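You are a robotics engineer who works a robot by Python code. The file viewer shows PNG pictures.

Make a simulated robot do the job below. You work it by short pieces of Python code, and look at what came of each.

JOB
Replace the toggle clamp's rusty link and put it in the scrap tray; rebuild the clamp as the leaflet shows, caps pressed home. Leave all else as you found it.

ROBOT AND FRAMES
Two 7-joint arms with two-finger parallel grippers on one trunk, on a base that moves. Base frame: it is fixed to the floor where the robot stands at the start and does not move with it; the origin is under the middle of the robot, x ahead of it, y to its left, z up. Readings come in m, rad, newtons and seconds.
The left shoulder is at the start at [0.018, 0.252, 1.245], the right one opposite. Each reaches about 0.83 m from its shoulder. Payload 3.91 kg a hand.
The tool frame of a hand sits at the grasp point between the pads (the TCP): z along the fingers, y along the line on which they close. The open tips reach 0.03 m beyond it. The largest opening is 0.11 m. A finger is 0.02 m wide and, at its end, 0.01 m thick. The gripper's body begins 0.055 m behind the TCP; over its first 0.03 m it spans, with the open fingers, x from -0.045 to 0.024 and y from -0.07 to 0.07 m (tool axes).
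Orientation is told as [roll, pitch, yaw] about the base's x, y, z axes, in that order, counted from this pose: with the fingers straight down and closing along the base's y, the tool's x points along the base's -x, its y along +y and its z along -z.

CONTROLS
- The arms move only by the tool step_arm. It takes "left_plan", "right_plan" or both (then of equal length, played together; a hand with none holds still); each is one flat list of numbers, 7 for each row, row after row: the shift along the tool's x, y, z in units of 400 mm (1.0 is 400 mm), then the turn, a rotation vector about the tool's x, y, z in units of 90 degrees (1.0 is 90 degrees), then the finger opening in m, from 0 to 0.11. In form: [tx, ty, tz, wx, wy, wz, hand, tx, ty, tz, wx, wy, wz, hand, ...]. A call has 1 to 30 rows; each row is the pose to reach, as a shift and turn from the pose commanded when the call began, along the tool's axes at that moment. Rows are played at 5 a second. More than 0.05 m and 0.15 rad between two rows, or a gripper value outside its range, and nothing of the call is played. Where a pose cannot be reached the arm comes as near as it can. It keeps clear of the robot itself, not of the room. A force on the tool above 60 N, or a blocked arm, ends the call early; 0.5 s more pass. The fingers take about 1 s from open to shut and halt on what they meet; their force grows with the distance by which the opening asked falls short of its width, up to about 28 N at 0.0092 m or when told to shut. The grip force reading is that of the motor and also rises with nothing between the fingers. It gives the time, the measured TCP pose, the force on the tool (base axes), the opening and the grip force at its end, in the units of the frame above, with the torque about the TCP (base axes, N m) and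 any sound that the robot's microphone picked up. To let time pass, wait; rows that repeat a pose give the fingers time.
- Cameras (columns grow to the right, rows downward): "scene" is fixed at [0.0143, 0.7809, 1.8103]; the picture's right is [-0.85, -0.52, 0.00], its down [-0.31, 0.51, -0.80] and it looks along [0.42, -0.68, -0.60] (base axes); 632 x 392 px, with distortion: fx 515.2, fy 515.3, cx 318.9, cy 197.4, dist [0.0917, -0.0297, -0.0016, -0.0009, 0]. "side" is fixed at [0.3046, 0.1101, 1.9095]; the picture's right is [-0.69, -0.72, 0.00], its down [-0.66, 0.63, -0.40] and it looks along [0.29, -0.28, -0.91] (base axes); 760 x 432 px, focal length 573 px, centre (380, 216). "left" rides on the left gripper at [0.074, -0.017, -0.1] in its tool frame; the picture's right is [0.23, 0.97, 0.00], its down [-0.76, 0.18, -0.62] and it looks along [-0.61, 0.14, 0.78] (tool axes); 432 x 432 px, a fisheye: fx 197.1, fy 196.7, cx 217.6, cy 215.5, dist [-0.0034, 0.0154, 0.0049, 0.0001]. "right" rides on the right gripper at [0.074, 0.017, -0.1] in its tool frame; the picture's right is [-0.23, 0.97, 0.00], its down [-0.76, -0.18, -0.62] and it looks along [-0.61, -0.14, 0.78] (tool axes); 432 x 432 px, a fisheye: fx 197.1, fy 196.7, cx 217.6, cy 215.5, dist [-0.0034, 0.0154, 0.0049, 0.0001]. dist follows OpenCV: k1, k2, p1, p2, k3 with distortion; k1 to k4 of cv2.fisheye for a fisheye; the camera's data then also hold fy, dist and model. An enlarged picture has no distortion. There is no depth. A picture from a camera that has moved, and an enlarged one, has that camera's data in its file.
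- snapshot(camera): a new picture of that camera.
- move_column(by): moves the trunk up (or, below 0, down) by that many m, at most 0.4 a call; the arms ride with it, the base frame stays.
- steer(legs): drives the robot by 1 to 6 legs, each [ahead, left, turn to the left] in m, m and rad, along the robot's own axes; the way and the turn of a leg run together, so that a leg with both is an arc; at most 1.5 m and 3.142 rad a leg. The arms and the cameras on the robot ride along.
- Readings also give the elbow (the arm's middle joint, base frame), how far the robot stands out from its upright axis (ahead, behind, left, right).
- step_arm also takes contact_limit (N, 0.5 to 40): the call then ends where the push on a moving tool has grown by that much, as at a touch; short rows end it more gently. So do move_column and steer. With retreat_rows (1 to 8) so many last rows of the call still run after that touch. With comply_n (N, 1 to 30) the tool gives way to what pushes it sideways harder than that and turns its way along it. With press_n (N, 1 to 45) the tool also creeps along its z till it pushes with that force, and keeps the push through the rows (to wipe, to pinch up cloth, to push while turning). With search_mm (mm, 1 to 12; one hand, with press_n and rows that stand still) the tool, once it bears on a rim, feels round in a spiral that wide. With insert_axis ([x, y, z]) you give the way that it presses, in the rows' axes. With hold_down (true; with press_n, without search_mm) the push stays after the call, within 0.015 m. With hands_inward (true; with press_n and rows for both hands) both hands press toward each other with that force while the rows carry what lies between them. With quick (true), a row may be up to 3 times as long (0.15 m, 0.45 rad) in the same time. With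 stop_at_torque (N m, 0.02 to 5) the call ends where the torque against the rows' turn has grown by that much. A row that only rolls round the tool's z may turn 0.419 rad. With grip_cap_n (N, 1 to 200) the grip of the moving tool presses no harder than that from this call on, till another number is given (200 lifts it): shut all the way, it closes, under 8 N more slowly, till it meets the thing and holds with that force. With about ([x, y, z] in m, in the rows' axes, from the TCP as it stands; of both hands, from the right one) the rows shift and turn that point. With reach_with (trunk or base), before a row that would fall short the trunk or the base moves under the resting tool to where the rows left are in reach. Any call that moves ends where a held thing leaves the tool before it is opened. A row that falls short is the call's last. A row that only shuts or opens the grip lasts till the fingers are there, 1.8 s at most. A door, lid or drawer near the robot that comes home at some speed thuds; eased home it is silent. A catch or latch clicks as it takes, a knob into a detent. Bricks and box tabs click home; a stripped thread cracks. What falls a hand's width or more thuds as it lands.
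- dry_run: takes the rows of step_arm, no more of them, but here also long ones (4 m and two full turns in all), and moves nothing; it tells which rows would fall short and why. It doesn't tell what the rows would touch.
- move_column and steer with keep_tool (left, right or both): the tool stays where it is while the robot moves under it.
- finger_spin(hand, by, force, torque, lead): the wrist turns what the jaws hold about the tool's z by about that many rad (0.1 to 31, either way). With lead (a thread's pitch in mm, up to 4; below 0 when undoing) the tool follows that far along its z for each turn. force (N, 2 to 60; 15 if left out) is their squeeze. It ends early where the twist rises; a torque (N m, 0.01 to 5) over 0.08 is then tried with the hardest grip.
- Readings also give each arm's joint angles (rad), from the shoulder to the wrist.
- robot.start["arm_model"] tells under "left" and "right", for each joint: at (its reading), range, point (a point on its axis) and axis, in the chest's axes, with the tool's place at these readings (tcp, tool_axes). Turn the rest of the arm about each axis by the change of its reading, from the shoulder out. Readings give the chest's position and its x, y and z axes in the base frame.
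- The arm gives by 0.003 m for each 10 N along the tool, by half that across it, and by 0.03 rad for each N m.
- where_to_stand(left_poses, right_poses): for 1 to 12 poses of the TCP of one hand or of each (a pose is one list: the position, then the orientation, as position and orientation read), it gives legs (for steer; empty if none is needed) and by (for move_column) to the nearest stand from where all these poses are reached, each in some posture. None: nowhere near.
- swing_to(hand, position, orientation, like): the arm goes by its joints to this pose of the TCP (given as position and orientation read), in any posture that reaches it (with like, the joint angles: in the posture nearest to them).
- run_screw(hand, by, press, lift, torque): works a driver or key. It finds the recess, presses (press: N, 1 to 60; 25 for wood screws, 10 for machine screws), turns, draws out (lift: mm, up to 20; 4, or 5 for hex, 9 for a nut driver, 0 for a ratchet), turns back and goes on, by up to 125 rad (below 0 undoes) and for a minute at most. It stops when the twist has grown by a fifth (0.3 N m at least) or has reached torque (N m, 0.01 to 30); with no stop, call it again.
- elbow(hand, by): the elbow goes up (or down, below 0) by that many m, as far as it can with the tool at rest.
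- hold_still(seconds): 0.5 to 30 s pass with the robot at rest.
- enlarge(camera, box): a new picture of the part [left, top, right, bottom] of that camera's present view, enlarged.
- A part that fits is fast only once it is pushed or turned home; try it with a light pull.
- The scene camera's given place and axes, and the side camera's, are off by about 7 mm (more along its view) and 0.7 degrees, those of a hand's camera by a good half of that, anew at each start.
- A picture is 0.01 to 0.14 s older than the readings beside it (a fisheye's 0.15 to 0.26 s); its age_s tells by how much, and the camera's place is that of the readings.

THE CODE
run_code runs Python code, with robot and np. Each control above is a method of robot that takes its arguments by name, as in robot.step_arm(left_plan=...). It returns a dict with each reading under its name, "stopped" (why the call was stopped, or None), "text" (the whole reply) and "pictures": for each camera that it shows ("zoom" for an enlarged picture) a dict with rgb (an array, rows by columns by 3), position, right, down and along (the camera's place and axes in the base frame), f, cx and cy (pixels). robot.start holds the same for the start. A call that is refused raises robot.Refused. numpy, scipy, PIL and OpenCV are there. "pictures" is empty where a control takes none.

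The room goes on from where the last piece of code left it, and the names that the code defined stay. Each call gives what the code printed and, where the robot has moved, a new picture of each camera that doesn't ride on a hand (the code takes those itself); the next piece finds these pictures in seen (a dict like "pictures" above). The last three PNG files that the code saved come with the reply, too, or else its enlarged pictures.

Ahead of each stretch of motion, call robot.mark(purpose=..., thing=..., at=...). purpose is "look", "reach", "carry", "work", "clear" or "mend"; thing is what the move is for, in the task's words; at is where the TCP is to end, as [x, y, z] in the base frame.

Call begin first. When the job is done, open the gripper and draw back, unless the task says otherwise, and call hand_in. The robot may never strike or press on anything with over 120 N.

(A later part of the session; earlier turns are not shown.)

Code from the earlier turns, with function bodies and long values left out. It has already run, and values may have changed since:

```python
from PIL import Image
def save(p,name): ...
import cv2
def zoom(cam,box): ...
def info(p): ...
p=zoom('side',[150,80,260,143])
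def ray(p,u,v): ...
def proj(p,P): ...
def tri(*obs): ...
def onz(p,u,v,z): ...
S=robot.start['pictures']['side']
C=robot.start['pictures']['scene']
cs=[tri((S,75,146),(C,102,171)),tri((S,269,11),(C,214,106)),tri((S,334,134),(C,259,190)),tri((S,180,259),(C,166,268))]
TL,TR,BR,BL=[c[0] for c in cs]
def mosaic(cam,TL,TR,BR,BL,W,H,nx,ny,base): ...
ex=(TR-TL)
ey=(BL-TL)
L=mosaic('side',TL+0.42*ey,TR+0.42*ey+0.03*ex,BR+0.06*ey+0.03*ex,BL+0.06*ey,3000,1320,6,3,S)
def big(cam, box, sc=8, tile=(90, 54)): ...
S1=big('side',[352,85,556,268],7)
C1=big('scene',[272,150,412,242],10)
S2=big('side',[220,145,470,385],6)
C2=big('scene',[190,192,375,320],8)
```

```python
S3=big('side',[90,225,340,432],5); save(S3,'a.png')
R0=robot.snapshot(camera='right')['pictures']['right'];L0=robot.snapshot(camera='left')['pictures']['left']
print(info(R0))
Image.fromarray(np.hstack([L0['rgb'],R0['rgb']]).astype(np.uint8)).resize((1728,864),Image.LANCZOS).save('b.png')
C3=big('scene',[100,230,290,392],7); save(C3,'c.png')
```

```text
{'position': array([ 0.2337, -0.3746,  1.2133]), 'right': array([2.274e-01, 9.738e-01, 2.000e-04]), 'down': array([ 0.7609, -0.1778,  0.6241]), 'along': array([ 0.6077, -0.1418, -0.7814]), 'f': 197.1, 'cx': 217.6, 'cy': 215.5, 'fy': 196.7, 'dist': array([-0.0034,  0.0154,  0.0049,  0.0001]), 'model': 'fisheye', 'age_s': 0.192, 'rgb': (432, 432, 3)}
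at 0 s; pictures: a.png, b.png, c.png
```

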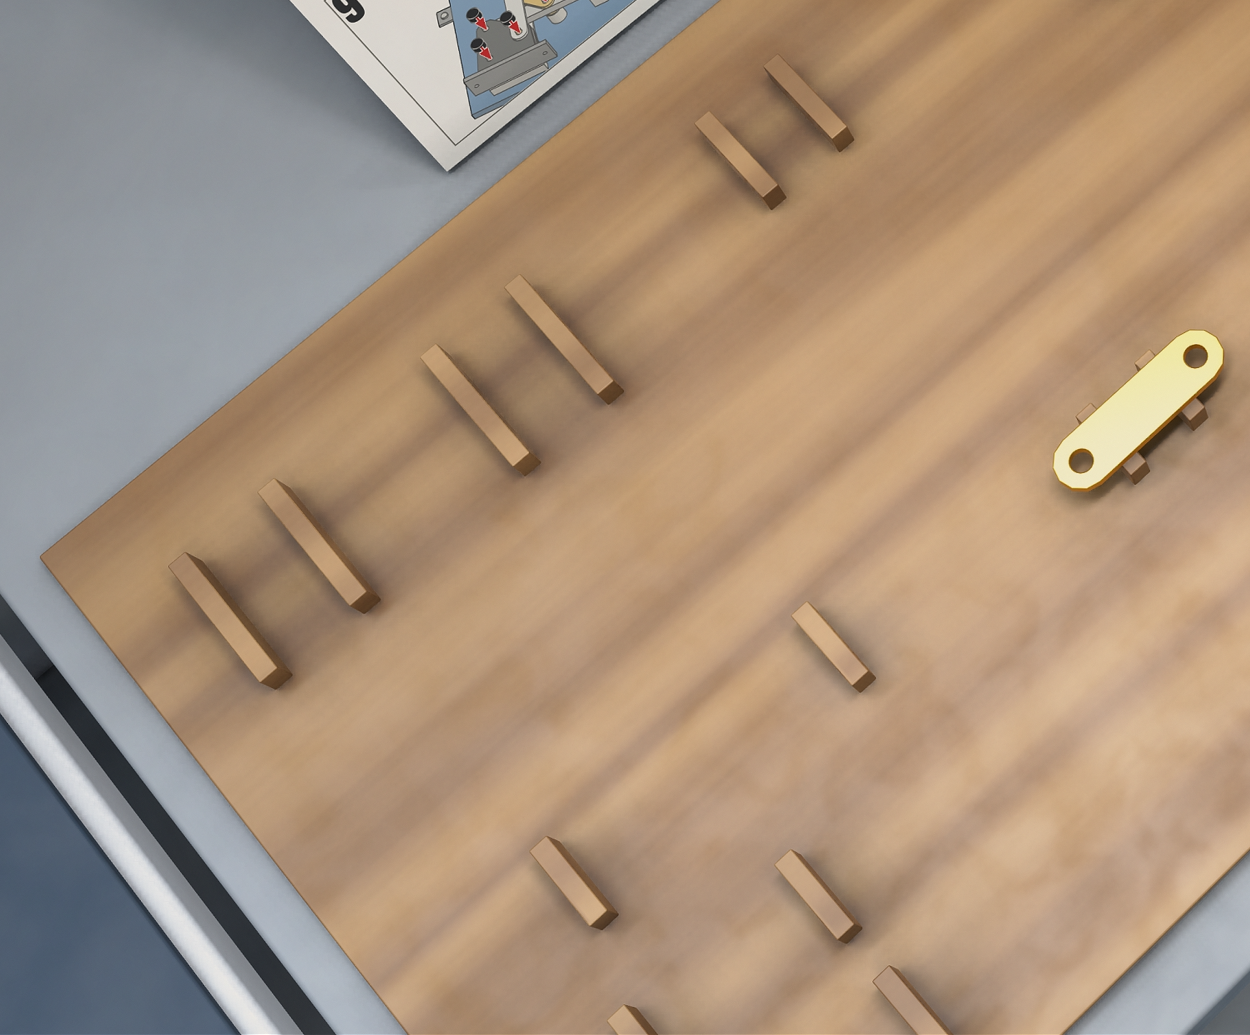

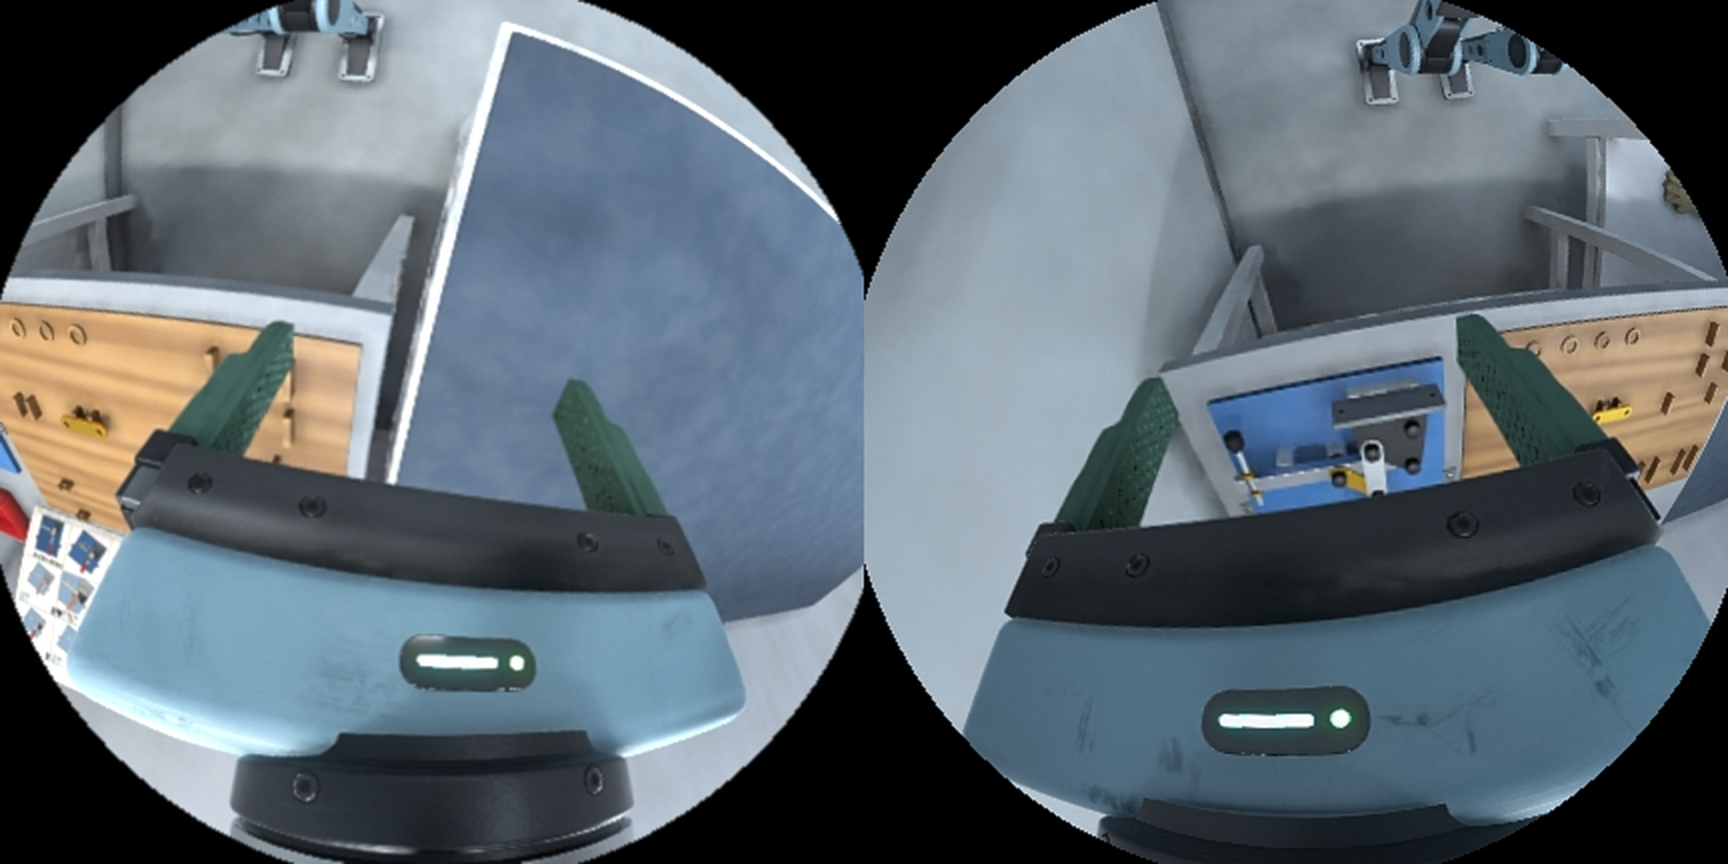

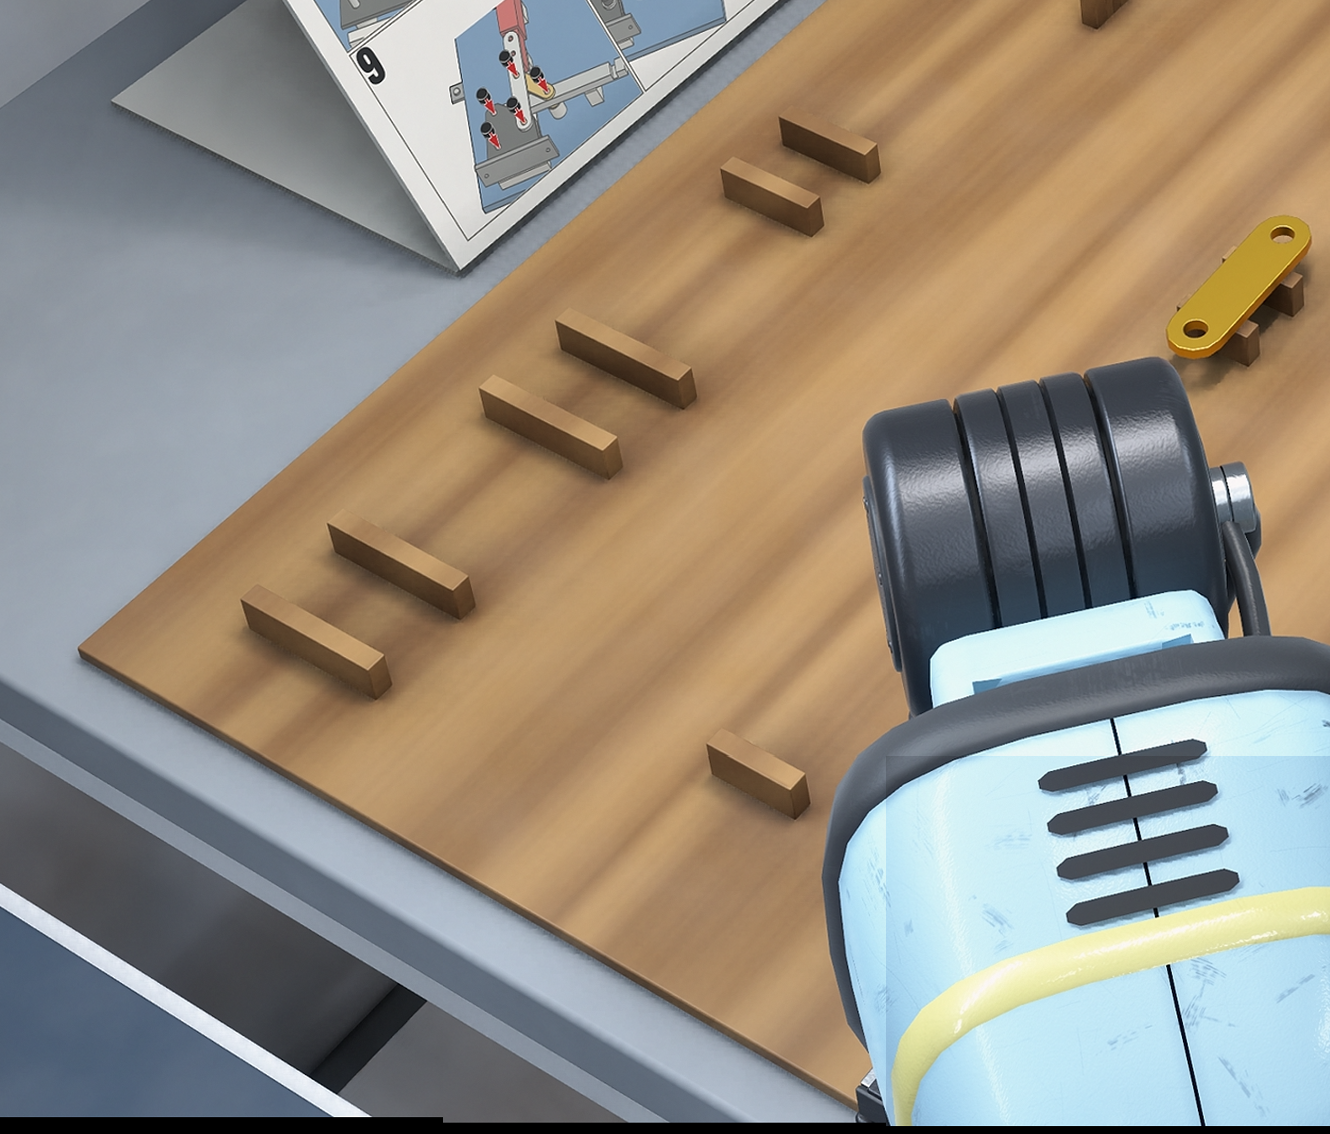

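```python
R1=zoom('right',[165,160,305,270]); print(info(R1))
R2=zoom('right',[320,140,420,240]); print(info(R2))
L1=zoom('left',[0,140,110,250]); print(info(L1))
def sv(p,name,k=2):
    im=Image.fromarray(np.asarray(p['rgb']).astype(np.uint8)); im.resize((im.width*k,im.height*k),Image.LANCZOS).save(name)
sv(R1,'a.png',3);sv(R2,'b.png');sv(L1,'c.png')
```

```text
{'position': array([ 0.2337, -0.3746,  1.2133]), 'right': array([2.274e-01, 9.738e-01, 2.000e-04]), 'down': array([ 0.7609, -0.1778,  0.6241]), 'along': array([ 0.6077, -0.1418, -0.7814]), 'f': 561.1, 'cx': 157.5, 'cy': 217.5, 'age_s': 0.192, 'rgb': (432, 432, 3)}
{'position': array([ 0.2337, -0.3746,  1.2133]), 'right': array([2.274e-01, 9.738e-01, 2.000e-04]), 'down': array([ 0.7609, -0.1778,  0.6241]), 'along': array([ 0.6077, -0.1418, -0.7814]), 'f': 379.1, 'cx': -218.1, 'cy': 300.5, 'age_s': 0.192, 'rgb': (432, 432, 3)}
{'position': array([0.2965, 0.3582, 1.1132]), 'right': array([-2.275e-01,  9.738e-01, -3.000e-04]), 'down': array([0.761 , 0.1779, 0.6239]), 'along': array([ 0.6076,  0.1417, -0.7814]), 'f': 176.7, 'cx': 378.7, 'cy': 378.7, 'age_s': 0.162, 'rgb': (432, 432, 3)}
at 0 s; pictures: a.png, b.png, c.png
```

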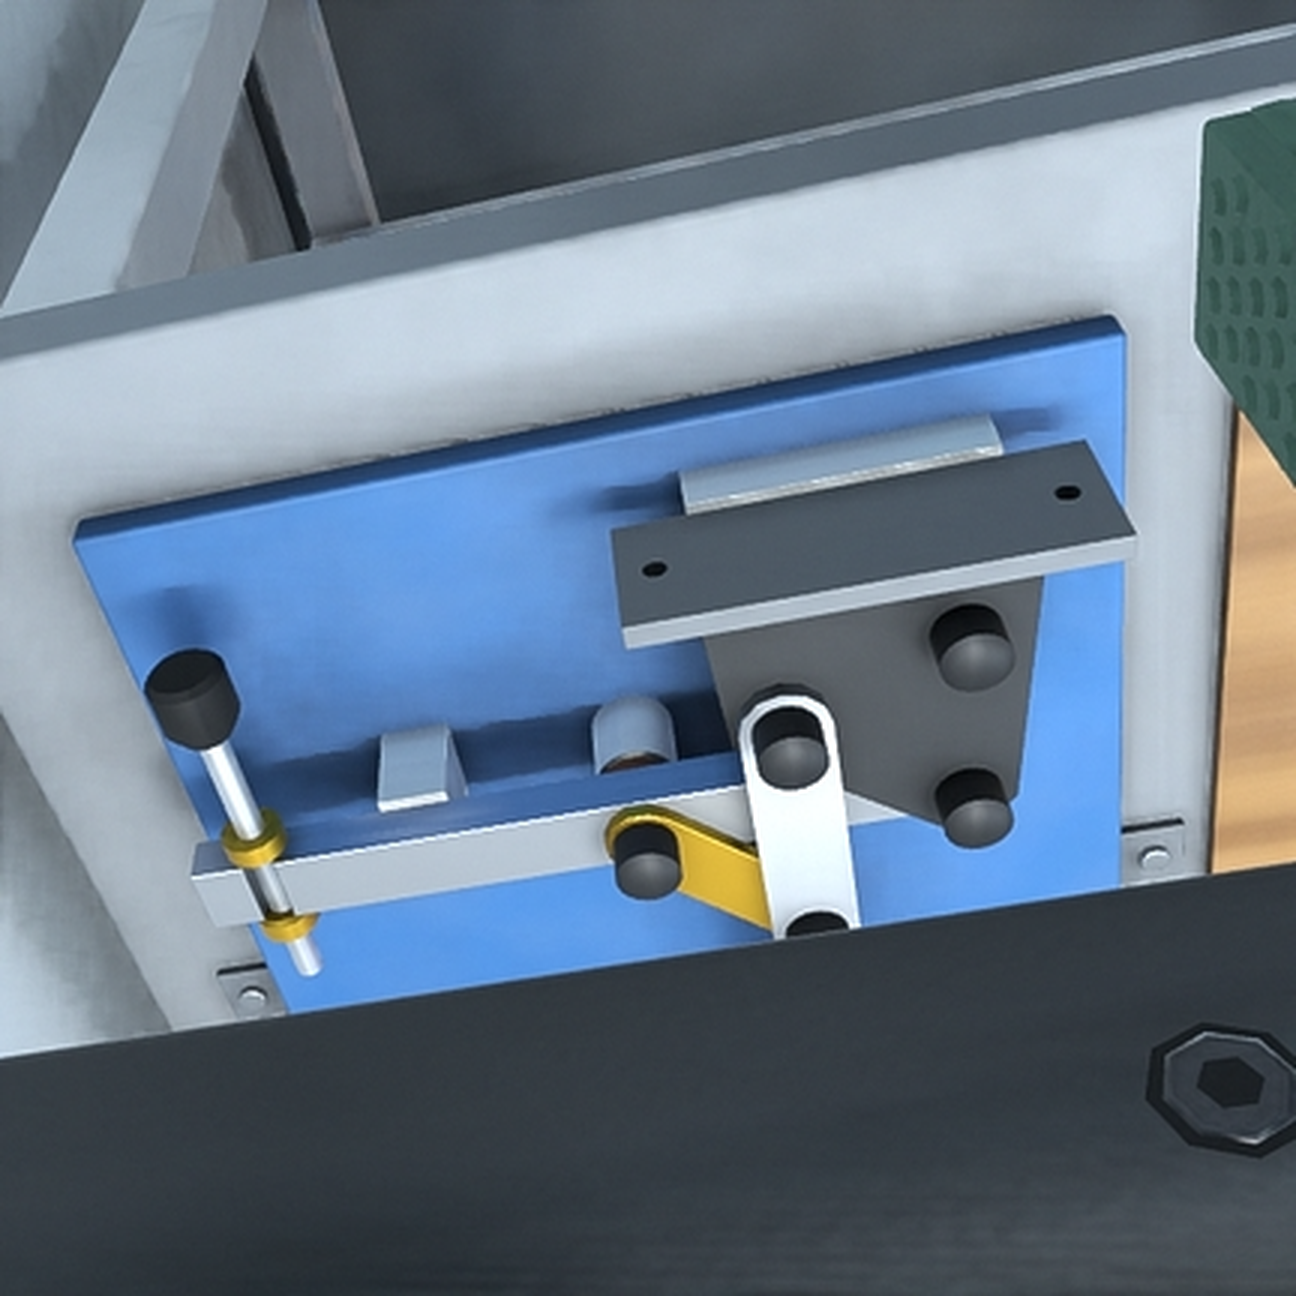

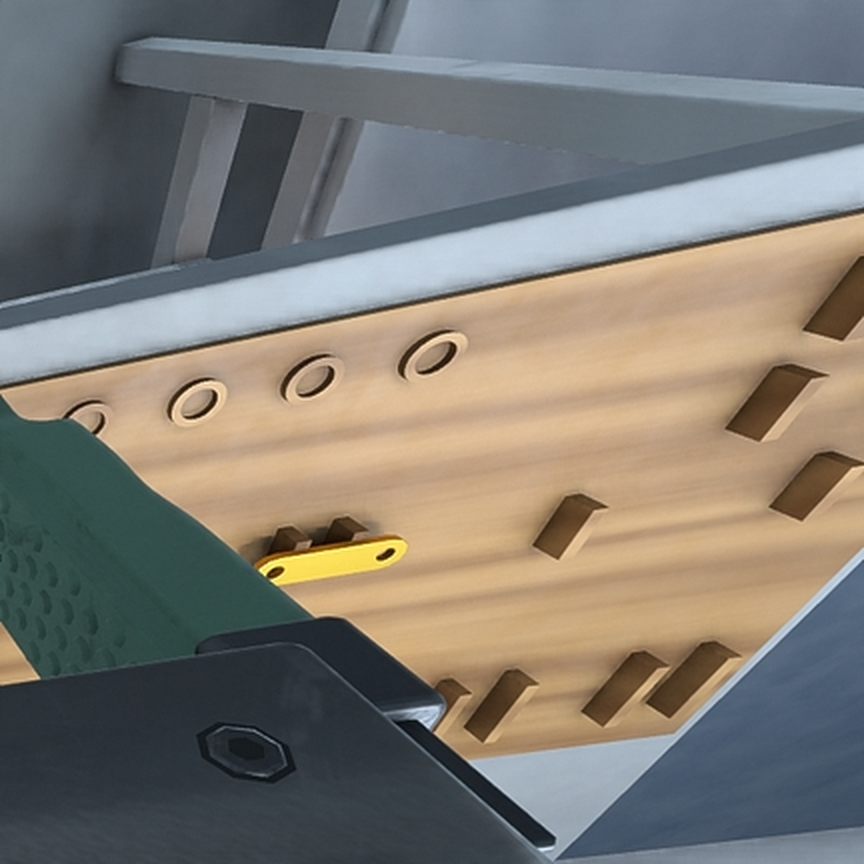

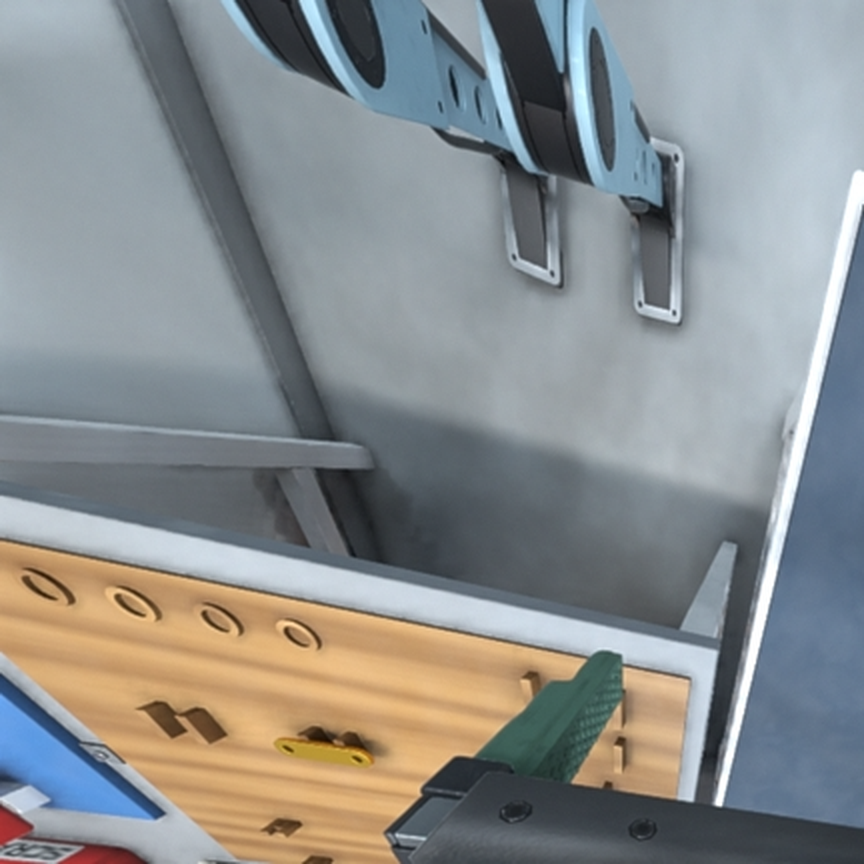

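```python
from scipy.spatial.transform import Rotation as Rot
from scipy.optimize import least_squares
for p in (S,S1,S2,S3): p['cam']='side'
for p in (C,C1,C2,C3): p['cam']='scene'
for p in (R0,R1,R2): p['cam']='right'
for p in (L0,L1): p['cam']='left'
OBS=[]
def add(p,k=1,sig=1.0,**kw):
    for n,(u,v) in kw.items(): OBS.append((p,u/k,v/k,n,sig/k))
add(S1,1,1.5,pFR=(659,45),pFL=(36,572),pNL=(755,1230),pNR=(1379,623))
add(C1,1,1.5,pFR=(528,98),pFL=(82,509),pNL=(938,828),pNR=(1316,353))
add(R1,3,2,pNL=(1127,334),pNR=(73,541))
add(S1,bL=(233,814),bR=(911,211),h1=(503.5,482),h2=(565.5,535),be1=(1112,342),be2=(1166,385),f1=(1043,789),f2=(1060,803),f3=(756,1064),f4=(773,1079),fh1=(1025,856),fh2=(789,1086))
add(C1,bL=(329,644),bR=(794,172),h1=(513,302),h2=(583,326.5),be1=(1010,157),be2=(1068,175),f1=(1075,409),f2=(1094,416),f3=(896,617),f4=(916,626),fh1=(1075.5,487),fh2=(928,664))
add(R1,3,1.5,bL=(1155,858),bR=(252,998),be1=(214,927),be2=(191,877),f1=(626,648),f2=(622,628),f3=(1136,556),f4=(1137,533),fh1=(654,569),fh2=(1068,492.5))
add(S2,n1=(654,907),n2=(517,1032),r1=(1283.5,811),r2=(1165.5,924),r3=(1044,1042),r4=(920,1163),r5=(792,1288),wFR=(609,52),wNR=(1420,805))
add(C2,n1=(755,565),n2=(655,671),r1=(1297,427),r2=(1223,520),r3=(1144,616),r4=(1061,718),r5=(973,828),wFR=(509,60),wNR=(1415,408))
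add(S3,wFL=(40,557));add(C3,wFL=(79,649))
add(R2,2,1.5,r3=(198,403),r4=(313,380),r5=(434,356),n1=(275,572),n2=(386,554))
add(L1,2,1.5,r2=(45,587),r3=(132,604),r4=(217,620),r5=(297,635),n1=(288,749),n2=(358,759))
LEVEL=[['pFR','pFL','pNL','pNR'],['bL','bR'],['h1','h2'],['f1','f2','f3','f4'],['r1','r2','r3','r4','r5'],['wFR','wNR','wFL'],['n1','n2']]
CAMS=['side','scene','right','left']
CAL={c:np.zeros(6) for c in CAMS}
def axes(p):
    M=np.array([p['right'],p['down'],p['along']],float).T
    U,_,Vt=np.linalg.svd(M); return U@Vt
def cor(p,cal=None):
    c=(cal or CAL)[p['cam']]; M=axes(p); q=dict(p)
    q['position']=np.array(p['position'])+M@c[:3]
    M2=M@Rot.from_rotvec(c[3:]).as_matrix()
    q['right'],q['down'],q['along']=M2.T
    return q
PT={}
def ba():
    names=sorted({o[3] for o in OBS})
    for n in names:
        if n not in PT: PT[n]=tri(*[(cor(o[0]),o[1],o[2]) for o in OBS if o[3]==n])[0]
    x0=np.concatenate([CAL[c] for c in CAMS]+[PT[n] for n in names])
    Ms=np.array([axes(o[0]) for o in OBS]);Ps=np.array([o[0]['position'] for o in OBS])
    xy=np.array([[(o[1]-o[0]['cx'])/o[0]['f'],(o[2]-o[0]['cy'])/o[0]['f']] for o in OBS]);w=np.array([o[0]['f']/o[4] for o in OBS])
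    ci=np.array([CAMS.index(o[0]['cam']) for o in OBS]);pi=np.array([names.index(o[3]) for o in OBS])
    def f(x):
        cal=x[:24].reshape(4,6);P=x[24:].reshape(-1,3)
        Q=np.einsum('nji,nj->ni',Ms,P[pi]-Ps)-cal[ci,:3]
        Q=Rot.from_rotvec(-cal[ci,3:]).apply(Q)
        r=[((Q[:,:2]/Q[:,2:]-xy)*w[:,None]).ravel()]
        r.append((cal/np.array([[.005,.005,.008,.008,.008,.008]]*2+[[.0025,.0025,.004,.004,.004,.004]]*2)).ravel())
        for g in LEVEL:
            z=P[[names.index(n) for n in g],2]; r.append((z-z.mean())/0.0002)
        return np.concatenate(r)
    s=least_squares(f,x0,x_scale=0.001)
    for i,c in enumerate(CAMS): CAL[c]=s.x[6*i:6*i+6]
    for i,n in enumerate(names): PT[n]=s.x[24+3*i:27+3*i]
    res=s.fun[:2*len(OBS)].reshape(-1,2)
    print('rms',np.sqrt((res**2).mean()),[(o[0]['cam'],o[3],r.round(1)) for o,r in zip(OBS,res) if np.abs(r).max()>2])
    return s
np.set_printoptions(precision=4,suppress=True,linewidth=150)
s=ba();print(CAL)
for n in PT: print(n,PT[n])
```

```text
rms 0.4116781736238394 []
{'side': array([ 0.0001,  0.0037,  0.0019,  0.0033, -0.0019,  0.0051]), 'scene': array([0.0021, 0.0024, 0.0023, 0.0017, 0.0146, 0.0015]), 'right': array([-0.001 ,  0.001 ,  0.0042, -0.0028,  0.0039, -0.0013]), 'left': array([ 0.0011,  0.001 , -0.0039,  0.0006, -0.0044, -0.    ])}
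bL [ 0.6649 -0.2496  0.8322]
bR [ 0.6659 -0.5522  0.8321]
be1 [ 0.5767 -0.53    0.8813]
be2 [ 0.5557 -0.5299  0.8815]
f1 [ 0.491  -0.3961  0.895 ]
f2 [ 0.4848 -0.3961  0.8949]
f3 [ 0.4909 -0.2774  0.8951]
f4 [ 0.4846 -0.2773  0.895 ]
fh1 [ 0.4846 -0.3867  0.8742]
fh2 [ 0.4841 -0.2869  0.8746]
h1 [ 0.6663 -0.3606  0.8917]
h2 [ 0.6414 -0.3607  0.8916]
n1 [ 0.5898 -0.0269  0.8531]
n2 [0.5898 0.0305 0.8532]
pFL [ 0.7629 -0.2616  0.8374]
pFR [ 0.7635 -0.5383  0.8375]
pNL [ 0.4671 -0.2626  0.8375]
pNR [ 0.4675 -0.5392  0.8374]
r1 [ 0.476  -0.1972  0.8356]
r2 [ 0.4762 -0.1427  0.8355]
r3 [ 0.4761 -0.0881  0.8356]
r4 [ 0.476  -0.0337  0.8356]
r5 [0.4757 0.0212 0.8356]
wFL [0.841  0.3343 0.8313]
wFR [ 0.8427 -0.2308  0.8314]
wNR [ 0.447  -0.2319  0.8314]
at 0 s; pictures: none, as the robot has not moved
```

```python
def ortho(p,z,xr,yr,res=0.0002,grid=0.01,marks=()):
    q=cor(p)
    xs=np.arange(xr[1],xr[0],-res);ys=np.arange(yr[1],yr[0],-res)
    Y,X=np.meshgrid(ys,xs);P=np.stack([X,Y,np.full_like(X,z)],-1)
    uv=(proj(q,P)-0.5).astype(np.float32)
    im=cv2.remap(np.asarray(p['rgb']).astype(np.uint8),uv[...,0],uv[...,1],cv2.INTER_CUBIC)
    if grid:
        ov=im.copy()
        for x in np.arange(np.ceil(xr[0]/grid)*grid,xr[1],grid):
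            v=int(round((xr[1]-x)/res));cv2.line(ov,(0,v),(im.shape[1],v),(0,255,0),1)
        for y in np.arange(np.ceil(yr[0]/grid)*grid,yr[1],grid):
            u=int(round((yr[1]-y)/res));cv2.line(ov,(u,0),(u,im.shape[0]),(0,255,0),1)
        im=cv2.addWeighted(im,0.75,ov,0.25,0)
        for x in np.arange(np.ceil(xr[0]/grid)*grid,xr[1],grid):
            v=int(round((xr[1]-x)/res));cv2.putText(im,'%d'%round(x*1000),(0,v),0,0.45,(255,255,0),1)
        for y in np.arange(np.ceil(yr[0]/grid)*grid,yr[1],grid):
            u=int(round((yr[1]-y)/res));cv2.putText(im,'%d'%round(y*1000),(u-15,12),0,0.4,(255,255,0),1)
    for m in marks:
        c=(int(round((yr[1]-m[1])/res*16)),int(round((xr[1]-m[0])/res*16)))
        cv2.circle(im,c,int(m[2]/res*16),(255,0,255),1,cv2.LINE_AA,4)
    return im
def si(im,name): Image.fromarray(np.asarray(im).astype(np.uint8)).save(name)
_zoom=zoom
def zoom(cam,box):
    p=_zoom(cam,box);p['cam']=cam;return p
_big=big
def big(cam,*a,**k):
    p=_big(cam,*a,**k);p['cam']=cam;return p
si(ortho(S1,0.8866,(0.47,0.70),(-0.55,-0.26)),'a.png')
g1=zoom('side',[560,150,720,260]);g2=zoom('scene',[400,95,510,175]);g3=zoom('right',[70,170,190,290]);g4=zoom('right',[280,140,400,260])
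top=np.hstack([g1['rgb'],cv2.resize(g2['rgb'],(700,432))]);bot=np.hstack([cv2.resize(g3['rgb'],(730,730)),cv2.resize(g4['rgb'],(730,730))])
si(np.vstack([top,bot]),'b.png')
SB=big('side',[90,20,470,432],3,tile=(200,110))
si(ortho(SB,0.848,(0.43,0.97),(-0.58,0.36),0.0006,0.05),'c.png')
```

```text
at 0 s; pictures: a.png, b.png, c.png
```

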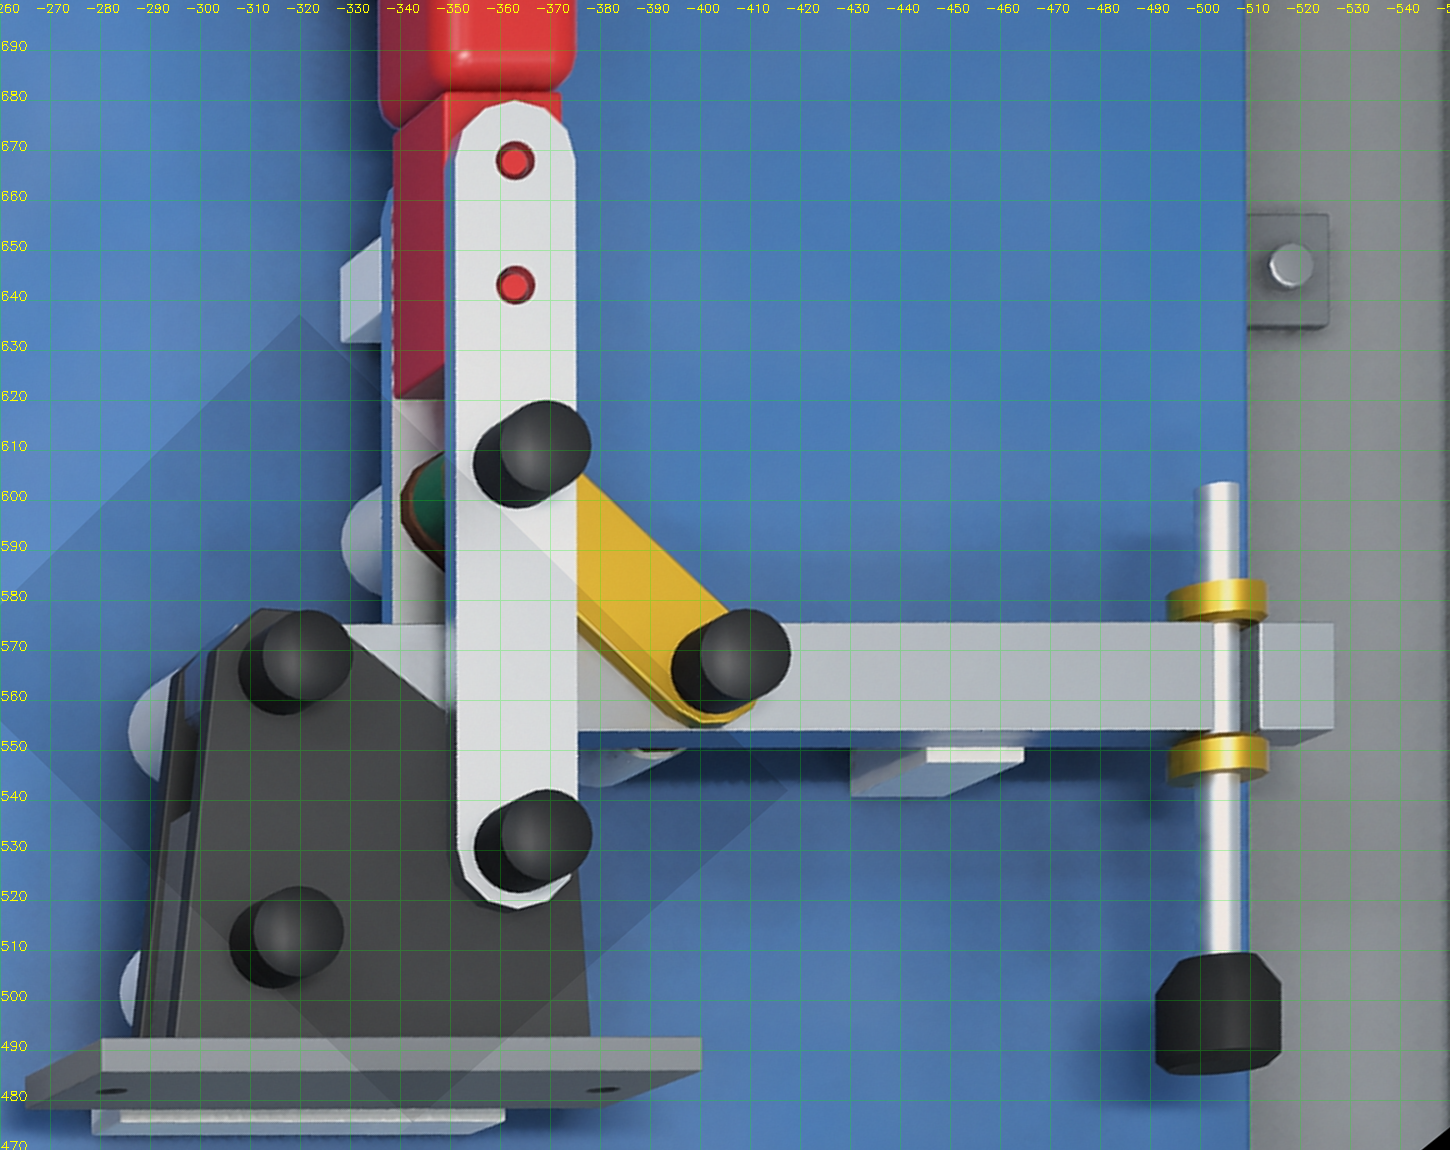

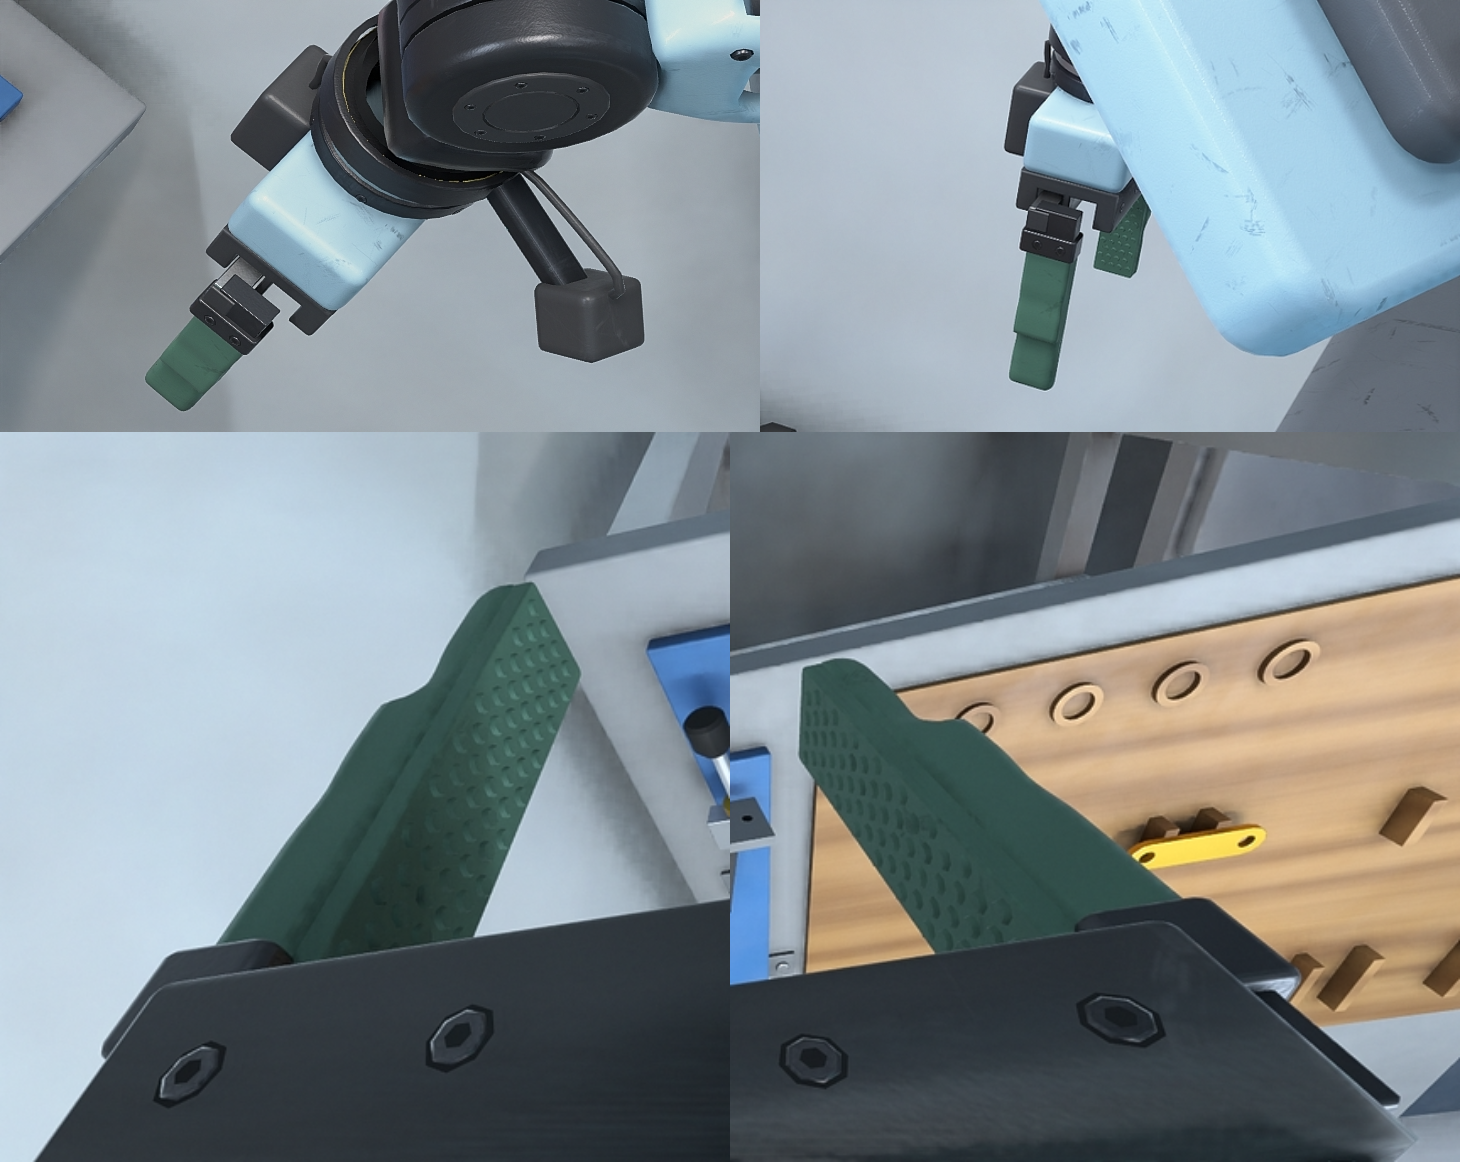

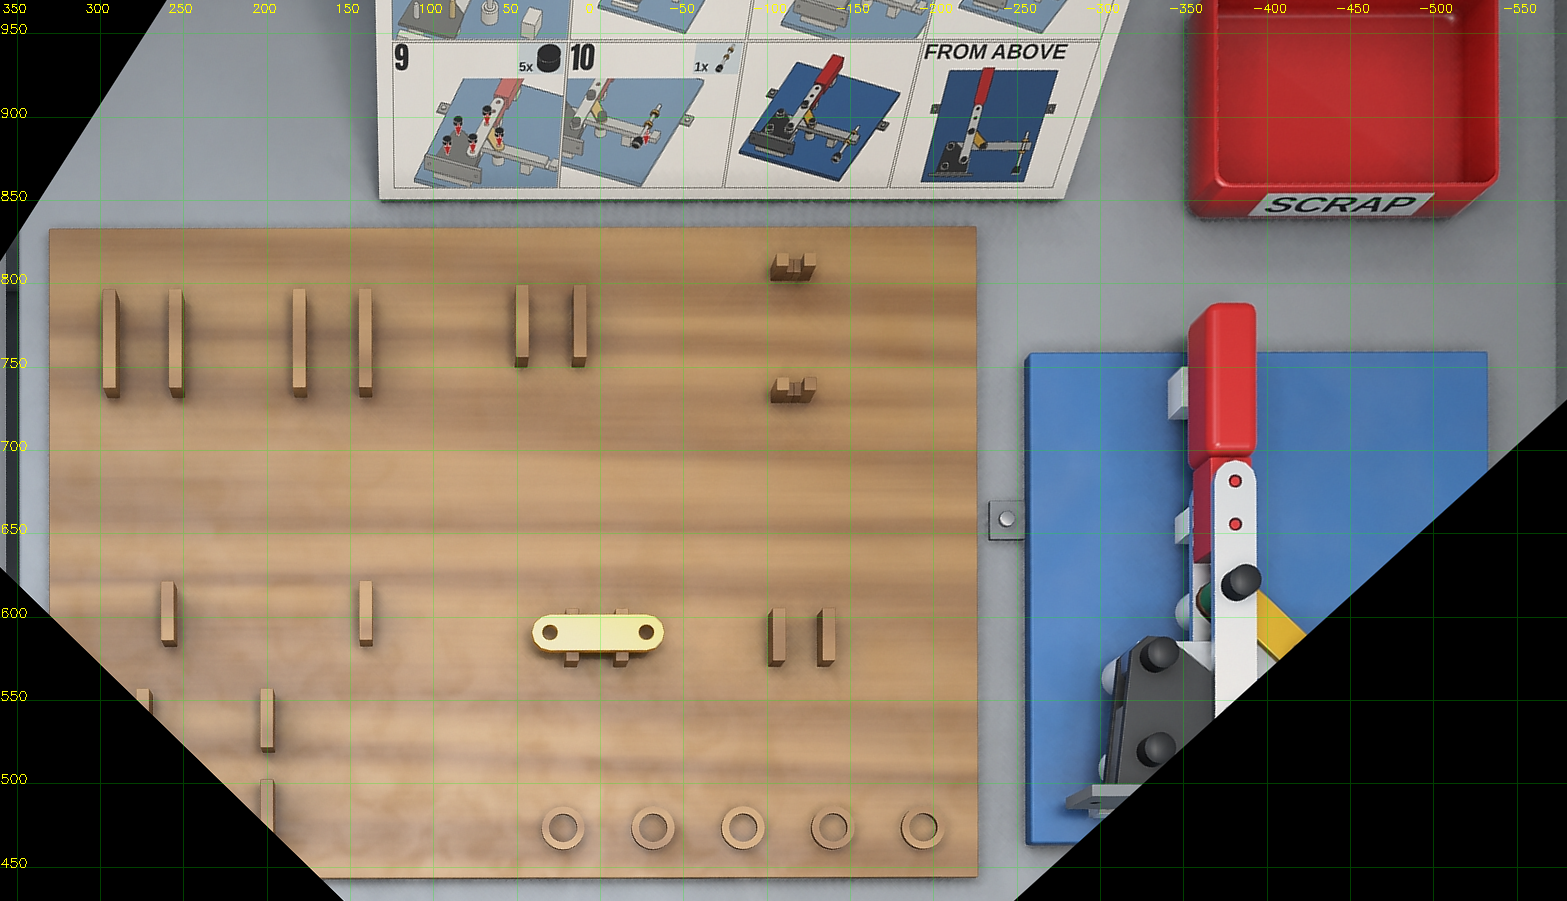

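```python
print('table corners',onz(cor(S),579,180,0.827),onz(cor(S),364,9,0.827),onz(cor(C),423,186,0.827))
print('wall foot',onz(cor(R0),(1162-864)/2,0,0),onz(cor(R0),(1235-864)/2,125,0),onz(cor(S),600,355,0))
print('feet',onz(cor(L1),270,142,0.0),onz(cor(L1),330,160,0.0))
o,d=ray(cor(C),413,30);print('head front top',[o+d*(y-o[1])/d[1] for y in (0.1,0.13)])
o,d=ray(cor(C),483,160);print('head bottom',[o+d*(y-o[1])/d[1] for y in (0.1,0.13)])
o,d=ray(cor(C),463,215);print('chest front',[o+d*(y-o[1])/d[1] for y in (0.1,0.15,0.18)])
o,d=ray(cor(L1),295,95);print('knee',[o+d*(y-o[1])/d[1] for y in (0.1,0.15,0.18)])
print('tray',[tri((cor(S),*a),(cor(C),*b)) for a,b in [((325,73),(244,159)),((378,33),(272,138)),((415,62),(302,147)),((363,103),(274,169))]])
h=np.pi/2
base=[[0.606,-0.361,0.90,0,0,0],[0.511,-0.315,0.92,0,0,0],[0.566,-0.44,0.90,0,0,h],[0.586,-0.382,0.89,0,0,0.815],[0.59,0.0,0.875,0,0,h],[0.604,0.19,0.88,0,0,h],[0.539,0.237,0.88,0,0,h]]
for name,ex in [('base',[]),('footrest',[[0.777,0.03,0.88,0,0,0]]),('cheekrest',[[0.767,0.161,0.88,0,0,0]]),('tray',[[0.885,-0.43,0.87,0,0,h]]),('tray+foot',[[0.885,-0.43,0.87,0,0,h],[0.777,0.03,0.88,0,0,0]])]:
    try: print(name,robot.where_to_stand(right_poses=base+ex)['text'])
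    except Exception as e: print(name,e)
print(robot.where_to_stand(right_poses=[[0.885,-0.43,0.87,0,0,h]]))
```

```text
table corners [ 0.4159 -0.58    0.827 ] [ 1.0771 -0.5796  0.827 ] [ 0.4169 -0.5818  0.827 ]
wall foot [-0.3741 -0.6175  0.    ] [ 0.4482 -0.6233  0.    ] [ 0.0544 -0.6435  0.    ]
feet [ 0.1055 -0.1258  0.    ] [0.0988 0.1059 0.    ]
head front top [array([0.2637, 0.1   , 1.5627]), array([0.2527, 0.13  , 1.5735])]
head bottom [array([0.1321, 0.1   , 1.3951]), array([0.1268, 0.13  , 1.4133])]
chest front [array([0.1425, 0.1   , 1.2871]), array([0.133 , 0.15  , 1.3254]), array([0.1272, 0.18  , 1.3483])]
knee [array([0.0792, 0.1   , 0.3612]), array([0.1208, 0.15  , 0.5071]), array([0.1458, 0.18  , 0.5947])]
tray [(array([ 0.9779, -0.3649,  0.8628]), [0.0011072836479782393, 0.001107283647978344]), (array([ 0.9773, -0.5295,  0.8629]), [0.0014110720647598305, 0.0014110720647595586]), (array([ 0.8543, -0.5309,  0.8645]), [0.0018640294844854952, 0.001864029484485456]), (array([ 0.8611, -0.3722,  0.859 ]), [0.0005458663655686166, 0.0005458663655685364])]
base legs: [[0.225, 0.075, 0.0]]
by: -0.1
footrest legs: [[0.225, 0.075, 0.0]]
by: -0.1
cheekrest legs: [[0.15, 0.075, 0.0], [0.0, 0.0, 0.524]]
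by: -0.1
tray legs: [[0.225, 0.075, 0.0], [0.0, 0.0, 0.262]]
by: -0.3
tray+foot legs: [[0.225, 0.075, 0.0], [0.0, 0.0, 0.262]]
by: -0.3
{'stopped': None, 'text': 'legs: [[0.3, -0.075, 0.0]]\nby: -0.2', 'legs': [[0.3, -0.075, 0.0]], 'by': -0.2, 'pictures': {}}
at 0 s; pictures: scene, side
```

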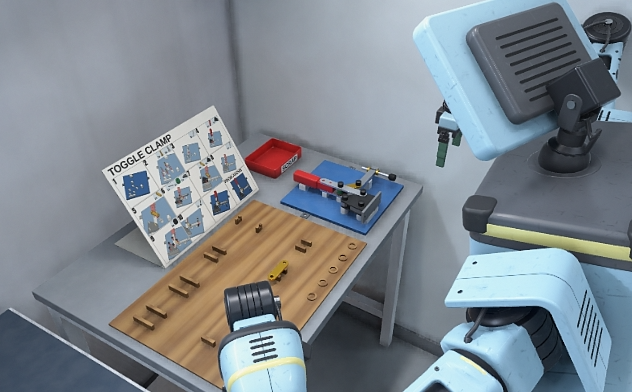

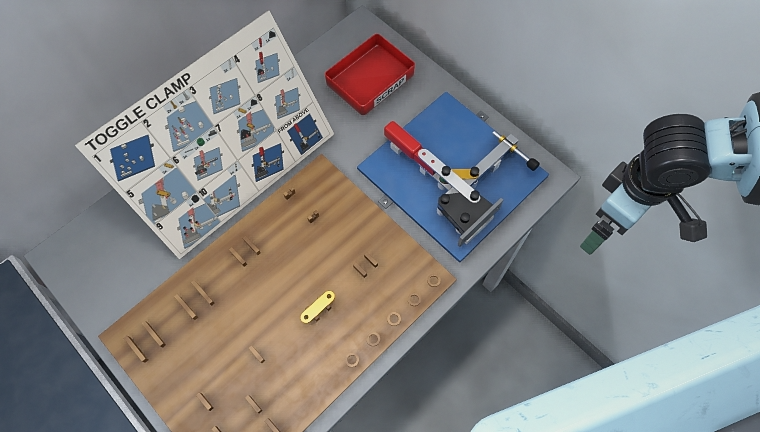

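```python
print('cart',tri((cor(S),14,257),(cor(C),10,309)))
for z in (0.8,0.85,0.9,0.95): print(z,onz(cor(L0),505/2,22/2,z),onz(cor(L0),390/2,478/2,z),onz(cor(S),152,432,z),onz(cor(S),14,257,z))
a=zoom('side',[480,120,550,175]);b=zoom('scene',[355,160,405,190]);c=zoom('scene',[325,178,385,220]);d=zoom('right',[175,210,215,260])
si(np.vstack([np.hstack([a['rgb'],cv2.resize(b['rgb'],(700,432))]),np.hstack([cv2.resize(c['rgb'],(900,560)),cv2.resize(d['rgb'],(560,560))])]),'a.png')
w=zoom('side',[480,230,680,380]);sv(w,'b.png')
w2=zoom('right',[130,0,230,150]);sv(w2,'c.png')
print(robot.dry_run(right_plan=[-0.5,0.2,0.4,0,0,0,0.03]))
for n,a_,b_ in [('vrest',(S2,396,290),(C2,372,213)),('vrest2',(S2,431,263),(C2,400,190)),('vrest3',(S2,539,435),(C2,537,281)),('vrest4',(S2,576,403),(C2,564,256)),('lrest',(S2,867,778),(C2,919,457)),('lrest2',(S2,932,718),(C2,964,408))]:
    print(n,tri((cor(a_[0]),*a_[1:]),(cor(b_[0]),*b_[1:])))
```

```text
cart (array([1.1565, 0.3875, 0.7515]), [0.003160216728103331, 0.003160216728103572])
0.8 [0.1697 0.3793 0.8   ] [0.6203 0.3795 0.8   ] [0.6398 0.3662 0.8   ] [1.1172 0.3743 0.8   ]
0.85 [0.1894 0.3761 0.85  ] [0.5689 0.3762 0.85  ] [0.6245 0.3547 0.85  ] [1.0804 0.3624 0.85  ]
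0.9 [0.2091 0.3729 0.9   ] [0.5175 0.373  0.9   ] [0.6093 0.3432 0.9   ] [1.0435 0.3506 0.9   ]
0.95 [0.2288 0.3696 0.95  ] [0.4661 0.3697 0.95  ] [0.5941 0.3317 0.95  ] [1.0067 0.3387 0.95  ]
{'stopped': None, 'text': 'every row is in reach', 'every row is in reach': '', 'pictures': {}}
vrest (array([ 0.814 , -0.1099,  0.8503]), [2.4463490644646334e-05, 2.4463490644848202e-05])
vrest2 (array([ 0.8129, -0.1251,  0.8512]), [0.00011464159447170286, 0.00011464159447175518])
vrest3 (array([ 0.7385, -0.1089,  0.8515]), [3.427665495539832e-05, 3.427665495537846e-05])
vrest4 (array([ 0.7388, -0.1257,  0.851 ]), [1.609078603987227e-05, 1.609078603972434e-05])
lrest (array([ 0.5755, -0.1061,  0.8458]), [0.0002639480328978726, 0.00026394803289793233])
lrest2 (array([ 0.5754, -0.1353,  0.846 ]), [0.00038098076035464215, 0.0003809807603545911])
at 0 s; pictures: scene, side, a.png, b.png, c.png
```

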